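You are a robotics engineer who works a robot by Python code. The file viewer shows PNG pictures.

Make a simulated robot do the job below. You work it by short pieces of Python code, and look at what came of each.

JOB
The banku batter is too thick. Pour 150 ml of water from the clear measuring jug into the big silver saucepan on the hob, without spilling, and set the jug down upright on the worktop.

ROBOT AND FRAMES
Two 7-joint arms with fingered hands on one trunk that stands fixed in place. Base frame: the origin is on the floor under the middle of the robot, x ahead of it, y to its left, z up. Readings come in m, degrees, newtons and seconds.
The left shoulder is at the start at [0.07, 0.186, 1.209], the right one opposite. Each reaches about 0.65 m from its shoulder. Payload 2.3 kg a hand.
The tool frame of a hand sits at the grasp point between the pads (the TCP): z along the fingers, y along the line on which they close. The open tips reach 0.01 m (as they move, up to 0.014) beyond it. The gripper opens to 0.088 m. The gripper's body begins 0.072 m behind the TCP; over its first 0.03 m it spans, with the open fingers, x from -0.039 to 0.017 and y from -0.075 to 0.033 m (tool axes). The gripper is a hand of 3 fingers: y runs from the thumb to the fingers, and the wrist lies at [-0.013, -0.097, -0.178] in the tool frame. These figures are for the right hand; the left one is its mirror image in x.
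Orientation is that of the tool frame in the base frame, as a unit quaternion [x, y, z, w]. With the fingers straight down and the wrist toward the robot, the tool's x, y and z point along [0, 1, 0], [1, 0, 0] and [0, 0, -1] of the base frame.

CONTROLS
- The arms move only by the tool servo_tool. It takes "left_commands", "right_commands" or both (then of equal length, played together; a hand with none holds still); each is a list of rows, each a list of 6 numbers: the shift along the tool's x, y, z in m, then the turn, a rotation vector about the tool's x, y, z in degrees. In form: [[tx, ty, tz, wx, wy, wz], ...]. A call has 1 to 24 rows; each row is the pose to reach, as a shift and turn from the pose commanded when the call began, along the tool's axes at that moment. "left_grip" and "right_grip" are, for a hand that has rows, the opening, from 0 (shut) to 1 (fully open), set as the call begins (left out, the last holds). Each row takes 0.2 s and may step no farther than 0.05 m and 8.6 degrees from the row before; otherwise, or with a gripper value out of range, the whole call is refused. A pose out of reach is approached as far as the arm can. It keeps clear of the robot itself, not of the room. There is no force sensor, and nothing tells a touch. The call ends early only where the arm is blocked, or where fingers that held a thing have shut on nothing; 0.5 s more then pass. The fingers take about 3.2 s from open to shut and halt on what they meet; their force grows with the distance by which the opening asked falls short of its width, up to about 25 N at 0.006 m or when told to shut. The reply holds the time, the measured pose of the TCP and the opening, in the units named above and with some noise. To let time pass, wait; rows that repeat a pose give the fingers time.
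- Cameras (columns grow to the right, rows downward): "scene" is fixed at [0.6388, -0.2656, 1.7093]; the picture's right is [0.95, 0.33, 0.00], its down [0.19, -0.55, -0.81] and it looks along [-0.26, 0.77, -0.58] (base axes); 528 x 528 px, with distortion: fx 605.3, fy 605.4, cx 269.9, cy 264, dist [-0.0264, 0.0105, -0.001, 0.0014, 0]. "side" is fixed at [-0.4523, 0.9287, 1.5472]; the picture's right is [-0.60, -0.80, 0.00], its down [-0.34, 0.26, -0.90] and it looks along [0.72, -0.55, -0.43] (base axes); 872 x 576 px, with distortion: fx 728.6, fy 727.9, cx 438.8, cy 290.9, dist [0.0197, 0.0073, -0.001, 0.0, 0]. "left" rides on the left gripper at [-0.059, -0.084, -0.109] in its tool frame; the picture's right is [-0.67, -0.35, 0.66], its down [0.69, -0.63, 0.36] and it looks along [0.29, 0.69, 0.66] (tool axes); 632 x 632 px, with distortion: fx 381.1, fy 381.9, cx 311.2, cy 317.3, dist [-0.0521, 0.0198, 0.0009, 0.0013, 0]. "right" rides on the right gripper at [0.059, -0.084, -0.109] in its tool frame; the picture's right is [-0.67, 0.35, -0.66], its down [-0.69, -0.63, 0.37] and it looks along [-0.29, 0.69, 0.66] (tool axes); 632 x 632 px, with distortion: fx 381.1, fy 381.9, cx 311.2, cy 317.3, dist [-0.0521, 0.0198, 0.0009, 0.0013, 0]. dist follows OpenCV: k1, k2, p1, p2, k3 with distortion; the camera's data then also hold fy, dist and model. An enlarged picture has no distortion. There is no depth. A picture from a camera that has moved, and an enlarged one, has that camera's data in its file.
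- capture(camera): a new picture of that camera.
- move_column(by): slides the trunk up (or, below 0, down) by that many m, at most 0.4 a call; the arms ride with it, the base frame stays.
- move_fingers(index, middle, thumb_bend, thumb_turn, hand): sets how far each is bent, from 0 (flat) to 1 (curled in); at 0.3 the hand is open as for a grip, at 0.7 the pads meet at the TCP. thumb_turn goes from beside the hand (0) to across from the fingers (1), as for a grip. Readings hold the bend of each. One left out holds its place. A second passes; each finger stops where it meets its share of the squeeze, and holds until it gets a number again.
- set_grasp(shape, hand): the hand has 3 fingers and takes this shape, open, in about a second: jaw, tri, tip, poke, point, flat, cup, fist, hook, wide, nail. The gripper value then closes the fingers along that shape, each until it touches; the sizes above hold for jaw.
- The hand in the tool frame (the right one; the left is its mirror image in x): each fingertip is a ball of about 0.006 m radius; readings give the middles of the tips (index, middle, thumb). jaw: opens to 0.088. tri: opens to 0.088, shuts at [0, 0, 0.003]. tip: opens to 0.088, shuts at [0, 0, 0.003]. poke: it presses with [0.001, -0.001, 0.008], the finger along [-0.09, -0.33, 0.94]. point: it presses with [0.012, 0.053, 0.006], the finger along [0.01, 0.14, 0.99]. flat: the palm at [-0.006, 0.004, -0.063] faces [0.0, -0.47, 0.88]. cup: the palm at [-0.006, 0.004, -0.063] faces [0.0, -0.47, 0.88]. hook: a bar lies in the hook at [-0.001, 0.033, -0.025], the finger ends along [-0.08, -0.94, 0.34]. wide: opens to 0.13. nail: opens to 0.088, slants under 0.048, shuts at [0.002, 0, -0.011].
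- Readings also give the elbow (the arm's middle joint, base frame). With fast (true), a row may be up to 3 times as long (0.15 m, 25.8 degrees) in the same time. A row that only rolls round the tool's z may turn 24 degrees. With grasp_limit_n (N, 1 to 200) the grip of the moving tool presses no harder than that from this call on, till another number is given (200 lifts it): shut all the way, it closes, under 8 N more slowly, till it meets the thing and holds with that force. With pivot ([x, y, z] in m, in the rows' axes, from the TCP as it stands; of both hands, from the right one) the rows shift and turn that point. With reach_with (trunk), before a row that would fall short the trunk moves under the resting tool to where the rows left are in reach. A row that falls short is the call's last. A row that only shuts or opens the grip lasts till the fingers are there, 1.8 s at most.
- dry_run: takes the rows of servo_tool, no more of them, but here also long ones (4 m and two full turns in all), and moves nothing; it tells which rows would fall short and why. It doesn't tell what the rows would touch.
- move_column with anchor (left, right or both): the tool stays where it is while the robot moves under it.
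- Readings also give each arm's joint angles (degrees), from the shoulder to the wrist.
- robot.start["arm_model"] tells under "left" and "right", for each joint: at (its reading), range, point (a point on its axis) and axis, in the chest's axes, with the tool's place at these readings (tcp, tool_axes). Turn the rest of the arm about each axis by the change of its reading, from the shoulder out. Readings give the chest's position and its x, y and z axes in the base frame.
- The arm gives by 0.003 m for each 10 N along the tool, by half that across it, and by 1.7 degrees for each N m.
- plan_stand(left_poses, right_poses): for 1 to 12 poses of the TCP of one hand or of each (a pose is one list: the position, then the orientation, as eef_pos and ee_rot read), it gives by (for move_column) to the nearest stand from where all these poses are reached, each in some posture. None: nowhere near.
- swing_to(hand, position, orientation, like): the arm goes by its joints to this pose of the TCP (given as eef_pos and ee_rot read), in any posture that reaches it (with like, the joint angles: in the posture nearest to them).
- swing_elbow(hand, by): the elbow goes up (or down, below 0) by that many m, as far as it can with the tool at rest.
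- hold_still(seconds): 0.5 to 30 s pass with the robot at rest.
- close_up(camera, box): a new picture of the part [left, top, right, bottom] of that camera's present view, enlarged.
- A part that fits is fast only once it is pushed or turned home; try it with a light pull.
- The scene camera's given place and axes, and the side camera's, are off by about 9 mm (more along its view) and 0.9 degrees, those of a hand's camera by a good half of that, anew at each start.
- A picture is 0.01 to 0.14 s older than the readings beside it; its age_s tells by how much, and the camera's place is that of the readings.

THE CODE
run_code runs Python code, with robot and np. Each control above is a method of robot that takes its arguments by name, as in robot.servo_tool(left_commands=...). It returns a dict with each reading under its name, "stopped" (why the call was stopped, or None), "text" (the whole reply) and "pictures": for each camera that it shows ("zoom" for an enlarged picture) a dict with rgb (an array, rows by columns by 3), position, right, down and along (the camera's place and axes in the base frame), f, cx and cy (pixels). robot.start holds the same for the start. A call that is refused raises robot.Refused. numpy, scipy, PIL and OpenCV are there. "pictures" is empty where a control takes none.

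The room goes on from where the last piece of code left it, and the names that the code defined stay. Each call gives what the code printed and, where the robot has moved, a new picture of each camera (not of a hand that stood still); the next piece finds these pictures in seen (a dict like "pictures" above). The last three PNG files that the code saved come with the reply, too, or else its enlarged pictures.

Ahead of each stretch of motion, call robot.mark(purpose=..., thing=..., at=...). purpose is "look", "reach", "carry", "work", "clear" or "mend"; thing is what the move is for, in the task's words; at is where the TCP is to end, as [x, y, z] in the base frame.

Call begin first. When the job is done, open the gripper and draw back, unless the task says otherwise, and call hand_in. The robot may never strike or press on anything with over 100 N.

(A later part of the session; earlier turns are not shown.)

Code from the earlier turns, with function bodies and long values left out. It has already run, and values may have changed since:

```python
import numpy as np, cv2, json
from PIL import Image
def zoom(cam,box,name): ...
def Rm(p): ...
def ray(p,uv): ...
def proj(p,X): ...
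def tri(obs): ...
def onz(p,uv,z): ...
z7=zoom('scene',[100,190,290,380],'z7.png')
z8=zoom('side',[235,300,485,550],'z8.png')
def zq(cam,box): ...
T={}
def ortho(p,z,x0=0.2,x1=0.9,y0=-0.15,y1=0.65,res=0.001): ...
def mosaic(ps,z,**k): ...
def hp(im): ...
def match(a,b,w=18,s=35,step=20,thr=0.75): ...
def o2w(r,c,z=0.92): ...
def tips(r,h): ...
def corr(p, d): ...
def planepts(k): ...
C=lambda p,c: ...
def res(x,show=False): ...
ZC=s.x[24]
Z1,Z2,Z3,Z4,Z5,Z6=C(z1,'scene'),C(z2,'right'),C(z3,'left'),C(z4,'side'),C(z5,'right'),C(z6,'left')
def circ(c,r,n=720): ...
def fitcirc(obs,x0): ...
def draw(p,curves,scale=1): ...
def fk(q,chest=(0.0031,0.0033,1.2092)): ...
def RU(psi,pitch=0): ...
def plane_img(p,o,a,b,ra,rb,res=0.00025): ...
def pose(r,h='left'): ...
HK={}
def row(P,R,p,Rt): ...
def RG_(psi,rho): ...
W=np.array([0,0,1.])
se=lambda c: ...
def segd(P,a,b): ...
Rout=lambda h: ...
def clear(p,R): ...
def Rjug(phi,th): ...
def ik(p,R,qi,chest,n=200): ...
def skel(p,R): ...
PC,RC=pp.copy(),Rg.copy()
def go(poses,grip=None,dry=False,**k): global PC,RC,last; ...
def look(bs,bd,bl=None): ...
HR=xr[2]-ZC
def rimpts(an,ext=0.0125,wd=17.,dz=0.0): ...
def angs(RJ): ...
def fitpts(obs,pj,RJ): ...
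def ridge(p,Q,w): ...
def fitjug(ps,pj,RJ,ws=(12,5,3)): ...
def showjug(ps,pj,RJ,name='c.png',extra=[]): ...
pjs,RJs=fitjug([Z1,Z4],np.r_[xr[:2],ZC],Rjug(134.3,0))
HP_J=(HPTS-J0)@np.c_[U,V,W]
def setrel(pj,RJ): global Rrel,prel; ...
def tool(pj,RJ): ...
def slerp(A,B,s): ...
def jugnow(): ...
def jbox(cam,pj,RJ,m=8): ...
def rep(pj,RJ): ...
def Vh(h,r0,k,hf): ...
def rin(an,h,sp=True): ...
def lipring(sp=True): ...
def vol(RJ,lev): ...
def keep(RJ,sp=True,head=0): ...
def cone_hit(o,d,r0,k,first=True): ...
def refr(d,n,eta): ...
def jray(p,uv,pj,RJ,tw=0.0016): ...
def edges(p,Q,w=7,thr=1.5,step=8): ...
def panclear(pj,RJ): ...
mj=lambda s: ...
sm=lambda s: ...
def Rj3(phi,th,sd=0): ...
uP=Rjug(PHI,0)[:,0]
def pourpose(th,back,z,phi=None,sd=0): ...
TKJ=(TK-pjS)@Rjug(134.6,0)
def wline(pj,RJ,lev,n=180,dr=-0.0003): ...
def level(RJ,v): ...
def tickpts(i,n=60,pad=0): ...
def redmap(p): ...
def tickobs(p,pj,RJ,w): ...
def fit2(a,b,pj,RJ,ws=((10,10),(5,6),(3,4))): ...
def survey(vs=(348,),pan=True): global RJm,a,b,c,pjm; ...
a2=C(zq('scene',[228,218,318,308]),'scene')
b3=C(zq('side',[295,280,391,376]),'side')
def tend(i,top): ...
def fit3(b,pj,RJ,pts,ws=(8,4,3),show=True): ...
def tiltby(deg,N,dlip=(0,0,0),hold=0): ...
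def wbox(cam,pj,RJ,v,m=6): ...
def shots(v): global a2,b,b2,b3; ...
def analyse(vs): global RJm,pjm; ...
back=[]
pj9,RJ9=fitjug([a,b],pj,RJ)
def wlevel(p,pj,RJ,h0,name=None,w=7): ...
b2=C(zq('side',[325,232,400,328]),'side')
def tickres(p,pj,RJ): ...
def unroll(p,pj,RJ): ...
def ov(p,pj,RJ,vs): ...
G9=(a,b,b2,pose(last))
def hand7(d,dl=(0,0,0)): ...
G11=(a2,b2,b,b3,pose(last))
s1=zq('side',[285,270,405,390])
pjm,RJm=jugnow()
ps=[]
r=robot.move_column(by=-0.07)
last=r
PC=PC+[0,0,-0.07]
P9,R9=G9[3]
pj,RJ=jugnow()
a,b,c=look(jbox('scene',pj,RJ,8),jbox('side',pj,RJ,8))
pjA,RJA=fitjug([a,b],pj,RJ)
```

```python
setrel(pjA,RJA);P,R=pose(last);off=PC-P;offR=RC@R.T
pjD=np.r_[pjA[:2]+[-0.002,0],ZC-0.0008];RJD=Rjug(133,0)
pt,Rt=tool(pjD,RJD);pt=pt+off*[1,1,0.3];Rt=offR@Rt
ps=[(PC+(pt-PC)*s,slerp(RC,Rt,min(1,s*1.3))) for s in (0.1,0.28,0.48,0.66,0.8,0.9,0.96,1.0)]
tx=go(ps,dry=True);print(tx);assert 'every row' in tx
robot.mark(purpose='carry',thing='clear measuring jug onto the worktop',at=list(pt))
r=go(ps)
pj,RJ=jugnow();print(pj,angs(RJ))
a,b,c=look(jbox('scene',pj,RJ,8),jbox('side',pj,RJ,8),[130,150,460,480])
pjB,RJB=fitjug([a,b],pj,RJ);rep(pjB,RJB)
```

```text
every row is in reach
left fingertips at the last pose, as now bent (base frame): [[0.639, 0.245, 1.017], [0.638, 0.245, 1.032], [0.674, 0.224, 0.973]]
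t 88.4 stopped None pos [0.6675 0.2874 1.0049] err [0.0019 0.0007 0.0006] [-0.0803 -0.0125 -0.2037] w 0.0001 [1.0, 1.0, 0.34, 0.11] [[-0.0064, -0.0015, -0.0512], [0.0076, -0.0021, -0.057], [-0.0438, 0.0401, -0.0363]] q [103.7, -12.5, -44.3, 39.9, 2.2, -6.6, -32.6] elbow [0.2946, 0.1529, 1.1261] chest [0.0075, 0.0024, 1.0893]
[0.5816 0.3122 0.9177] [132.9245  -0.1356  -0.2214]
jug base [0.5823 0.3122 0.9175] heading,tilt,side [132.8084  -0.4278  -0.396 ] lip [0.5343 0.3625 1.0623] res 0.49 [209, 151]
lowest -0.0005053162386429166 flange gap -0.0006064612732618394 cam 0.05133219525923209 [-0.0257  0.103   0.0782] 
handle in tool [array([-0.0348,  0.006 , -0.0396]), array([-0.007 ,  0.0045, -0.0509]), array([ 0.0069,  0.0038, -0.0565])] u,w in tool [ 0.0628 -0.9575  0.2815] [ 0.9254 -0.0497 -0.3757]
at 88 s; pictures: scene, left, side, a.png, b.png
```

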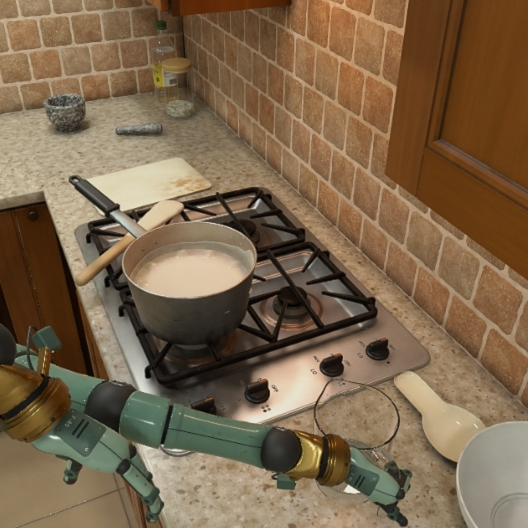

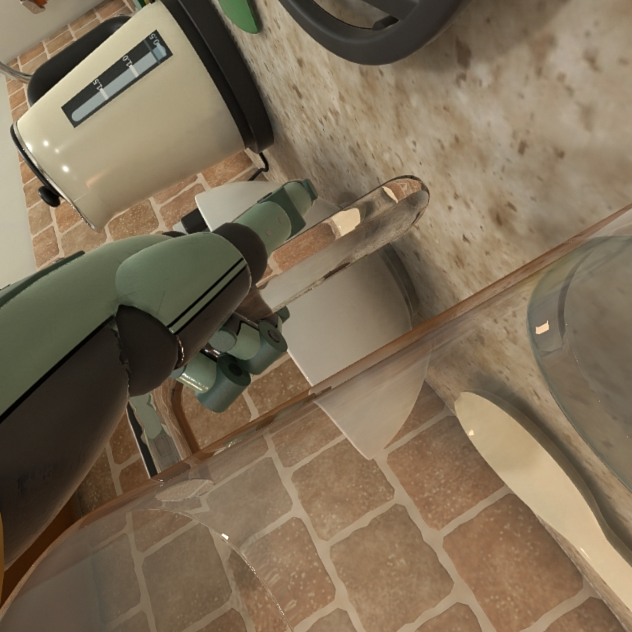

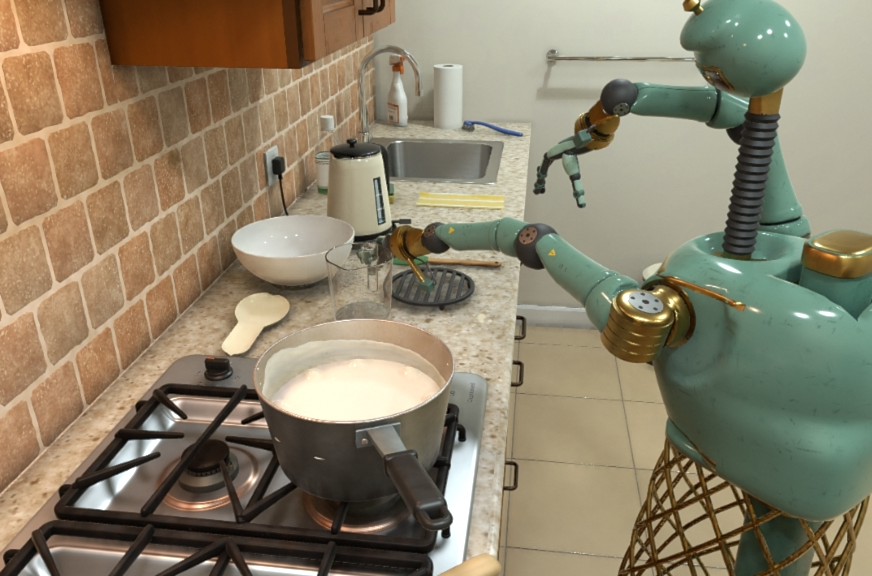

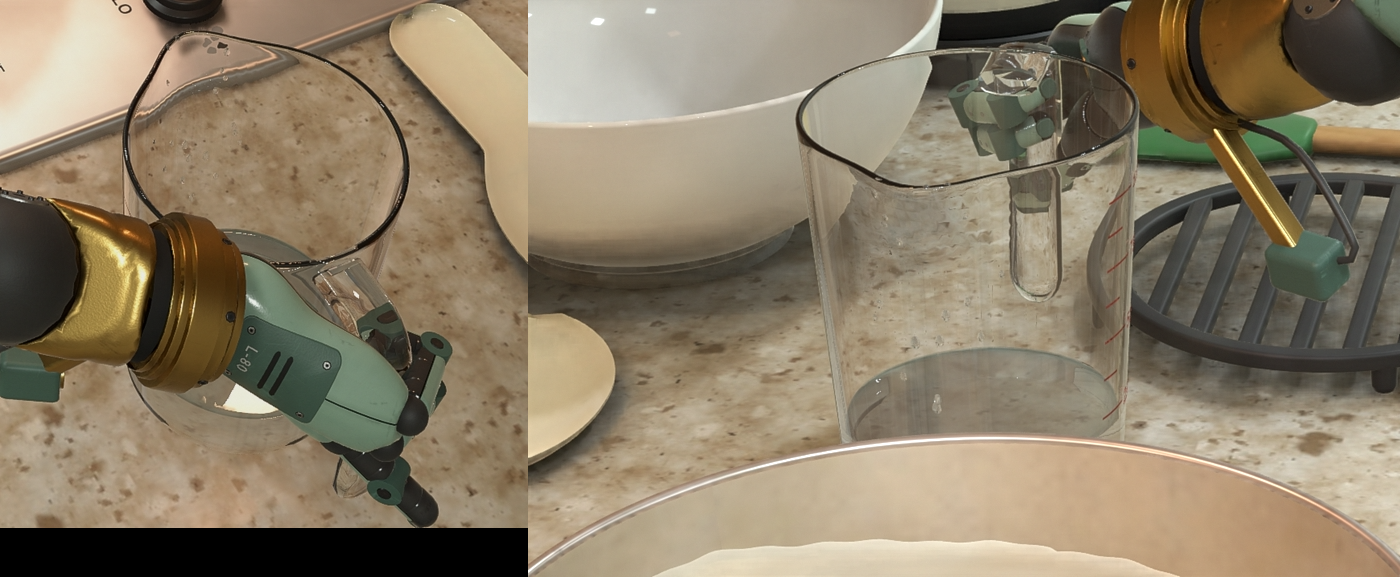

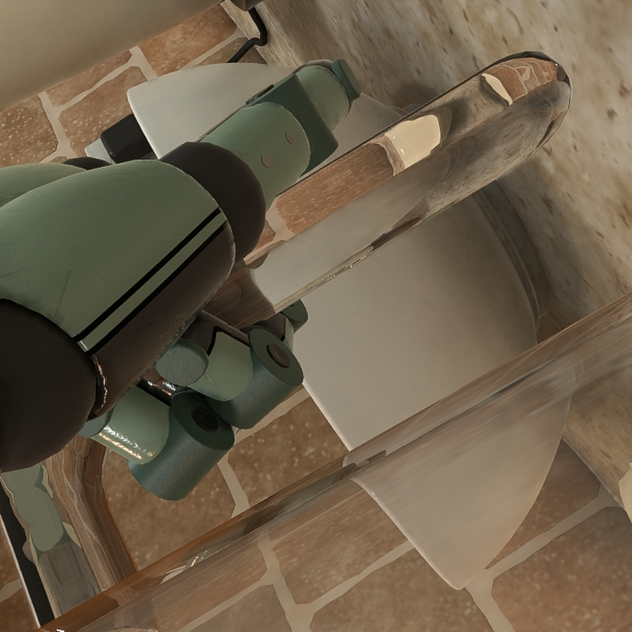

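```python
uD,vD=RJD[:,0],RJD[:,1];PR=PC.copy()
ps=[(PR+du*uD+dv*vD,RC) for du,dv in [(0,0),(0.001,0.002),(0.003,0.005),(0.005,0.008),(0.0065,0.0105),(0.007,0.012),(0.007,0.013),(0.0065,0.014),(0.006,0.015)]]
robot.mark(purpose='clear',thing='clear measuring jug',at=list(ps[-1][0]))
r=go(ps,grip=1.0)
a,b,c=look(jbox('scene',pjB,RJB,12),jbox('side',pjB,RJB,8),[130,150,460,480])
pjC,RJC=fitjug([a,b],pjB,RJB);rep(pjC,RJC)
```

```text
t 91.1 stopped None pos [0.6496 0.2802 1.0018] err [-0.0009 -0.0007 -0.0025] [-0.0882  0.1992 -0.0806] w 0.0398 [0.59, 0.53, 0.34, 0.14] [[-0.0069, 0.0276, -0.0134], [0.0092, 0.0312, -0.0102], [-0.0424, 0.0409, -0.0346]] q [108.3, -17.9, -43.3, 53.6, 2.6, 0.2, -32.1] elbow [0.2888, 0.1318, 1.1416] chest [0.0053, 0.0004, 1.0897]
jug base [0.583  0.3124 0.9175] heading,tilt,side [133.1624  -0.0948  -0.0247] lip [0.5348 0.3637 1.0619] res 0.52 [239, 160]
lowest -0.0001555608102128403 flange gap 0.013764838231467291 cam 0.06921801604137508 [-0.0185  0.1224  0.0749] 
handle in tool [array([-0.0246,  0.0179, -0.0254]), array([ 0.0032,  0.0162, -0.0365]), array([ 0.0171,  0.0153, -0.0421])] u,w in tool [ 0.0537 -0.9582  0.281 ] [ 0.9273 -0.0565 -0.3701]
at 91 s; pictures: scene, left, side, a.png, b.png
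```

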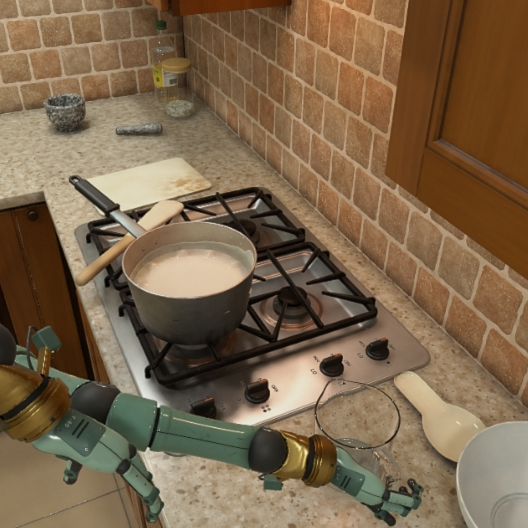

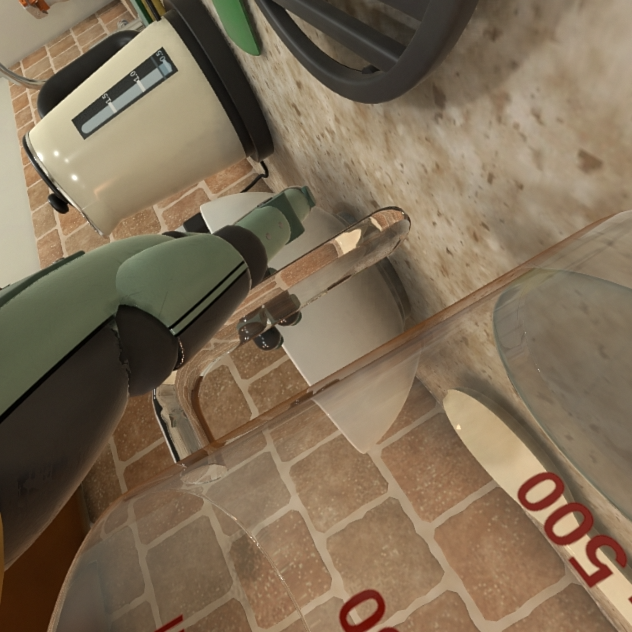

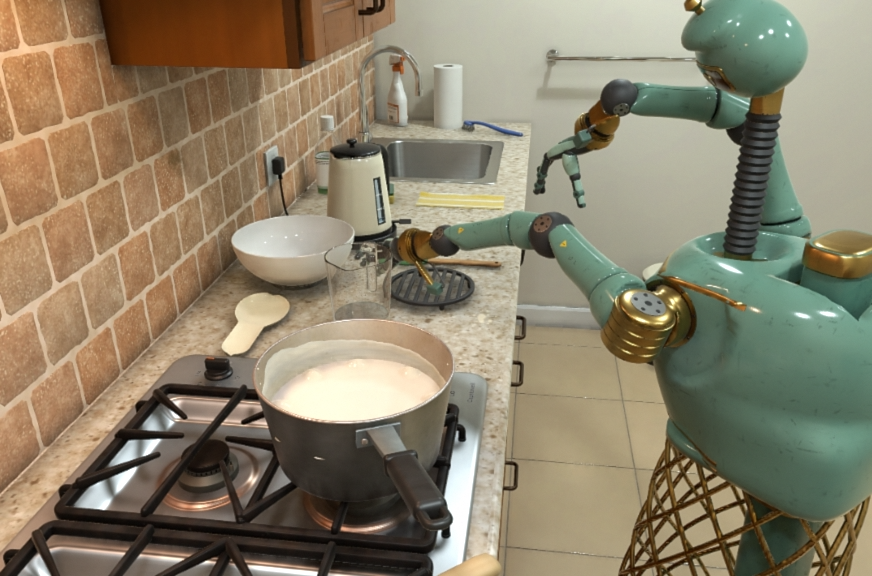

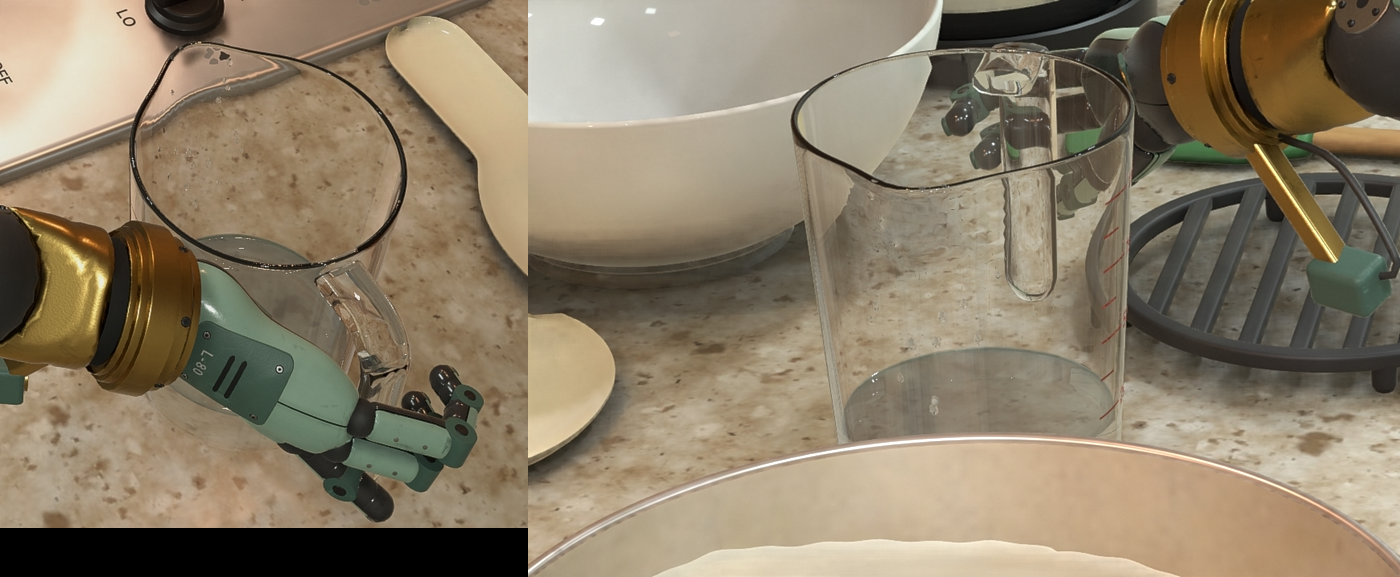

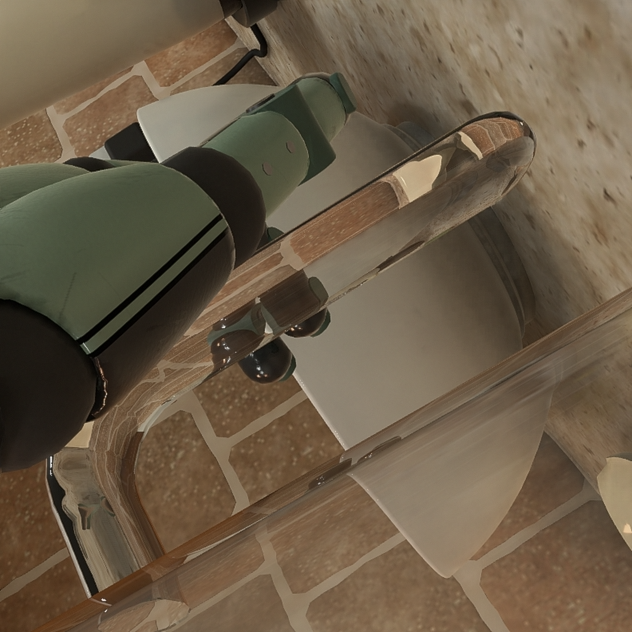

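```python
J0=np.r_[pjC[:2],ZC];HPTS=HP_J@Rjug(angs(RJC)[0]+1.0,0).T+J0
HK.update(iT=np.array(last['left_fingertips'][0]),mT=np.array(last['left_fingertips'][1]))
P,R=pose(last)
D=[(-0.004,0.0005,0),(-0.010,0.002,0),(-0.016,0.007,0),(-0.021,0.016,0.001),(-0.026,0.028,0.004),(-0.031,0.042,0.011),(-0.036,0.056,0.024),(-0.040,0.067,0.043),(-0.043,0.075,0.065),(-0.045,0.08,0.086),(-0.046,0.083,0.102),(-0.046,0.084,0.11)]
ds=[du*uD+dv*vD+dz*W for du,dv,dz in D]
cl=[min(list(clear(P+d,R).values())[:11]) for d in ds];print(cl);assert min(cl)>4
ps=[(PC+d,RC) for d in ds]
tx=go(ps,dry=True);print(tx);assert 'every row' in tx
robot.mark(purpose='clear',thing='clear measuring jug',at=list(ps[-1][0]))
r=go(ps)
a,b,c=look(jbox('scene',pjB,RJB,12),jbox('side',pjB,RJB,8))
pjE,RJE=fitjug([a,b],pjC,RJC)
wlevel(Z1,pjs,Rjug(134,0),0.048);wlevel(a,np.r_[(pjE+RJE@[0,0,HR])[:2],ZC],Rjug(133,0),0.029)
Image.fromarray(np.hstack([T['scene'][4]['rgb'],zq('scene',[250,250,426,426])['rgb']])).save('b.png')
Image.fromarray(np.vstack([np.hstack([z7['rgb'],zq('scene',[100,190,290,380])['rgb']]),np.hstack([z8['rgb'][:,:528],zq('side',[235,300,485,550])['rgb'][:,:528]])])).save('c.png')
```

```text
[4.2, 7.3, 10.4, 13.9, 19.5, 27.0, 36.8, 47.9, 62.7, 76.3, 87.5, 92.3]
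every row is in reach
left fingertips at the last pose, as now bent (base frame): [[0.636, 0.163, 1.11], [0.645, 0.17, 1.123], [0.63, 0.129, 1.085]]
t 96.4 stopped None pos [0.62   0.1894 1.1138] err [-0.0005 -0.0006 -0.0005] [ 0.1748  0.0581 -0.1322] w 0.0397 [0.59, 0.53, 0.34, 0.14] [[-0.0069, 0.0276, -0.0134], [0.0092, 0.0312, -0.0102], [-0.0424, 0.0409, -0.0346]] q [133.4, -7.1, 13.4, 57.6, -82.4, -35.4, 8.9] elbow [0.2499, 0.1547, 1.2262] chest [0.0049, -0.0, 1.0897]
jug base [0.5831 0.3127 0.9174] heading,tilt,side [133.1209  -0.1555  -0.146 ] lip [0.5348 0.3637 1.0619] res 0.52 [239, 196]
[0.0483 0.051  0.001 ] 180 0.16244184358873634 ml 350.89861309183283
[0.0293 0.0493 0.    ] 120 0.2723615383601573 ml 197.6292167558639
at 96 s; pictures: scene, left, side, a.png, b.png, c.png
```

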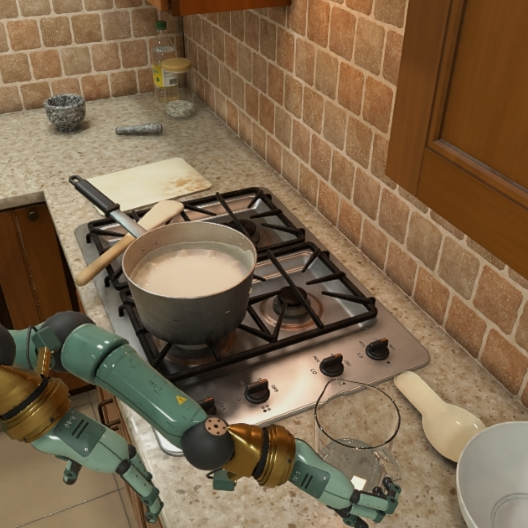

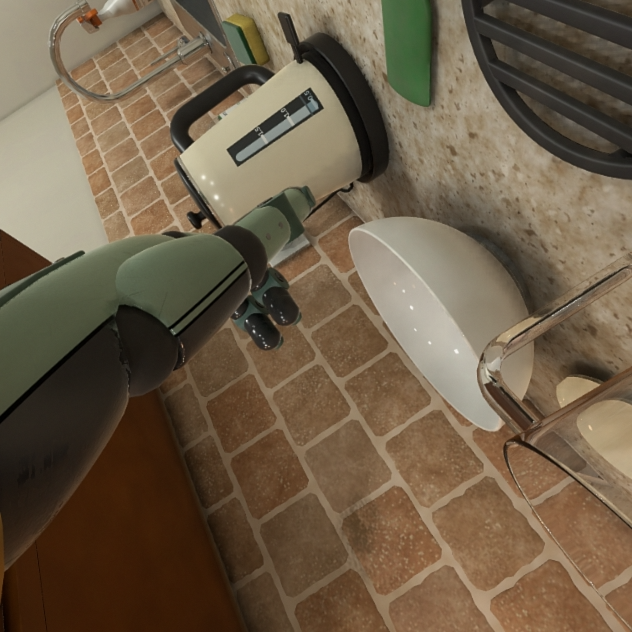

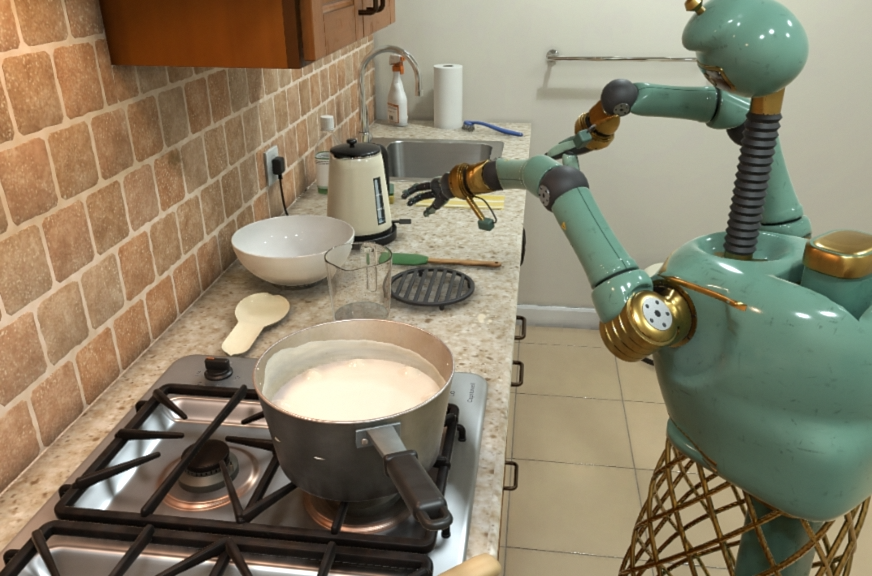

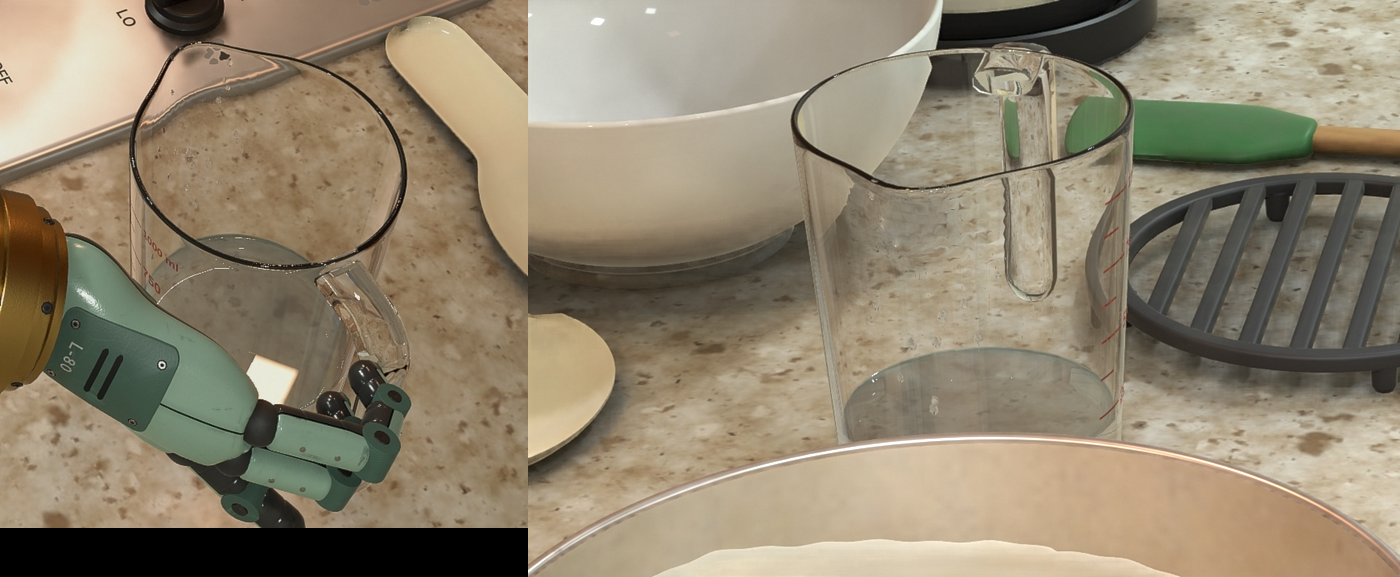

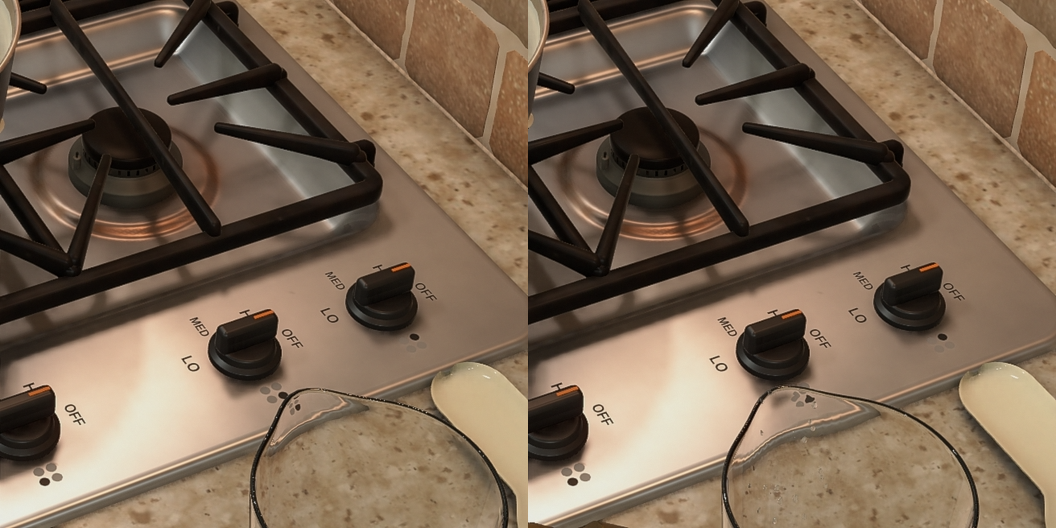

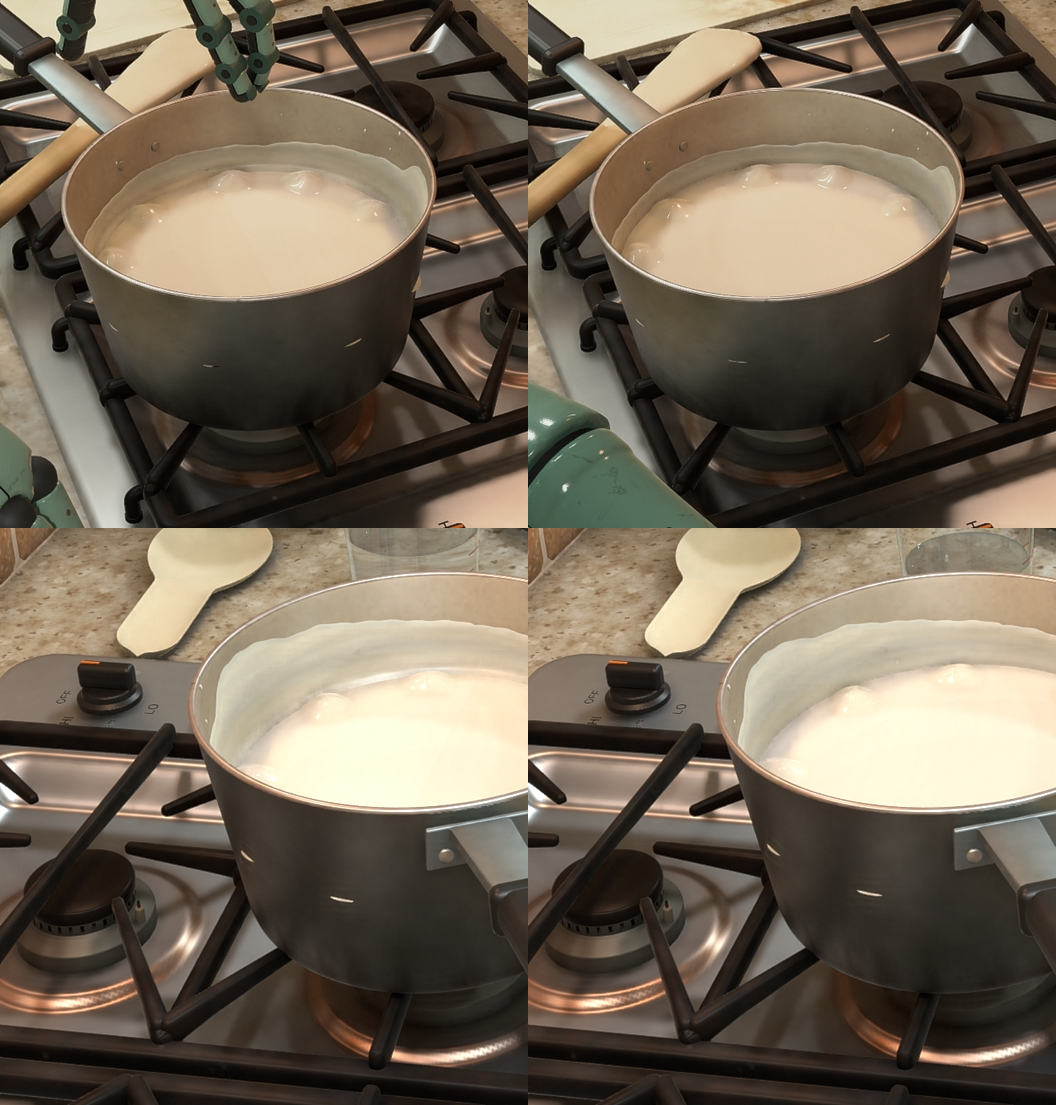

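Request:
hand_in()

```text
Handed in.
```

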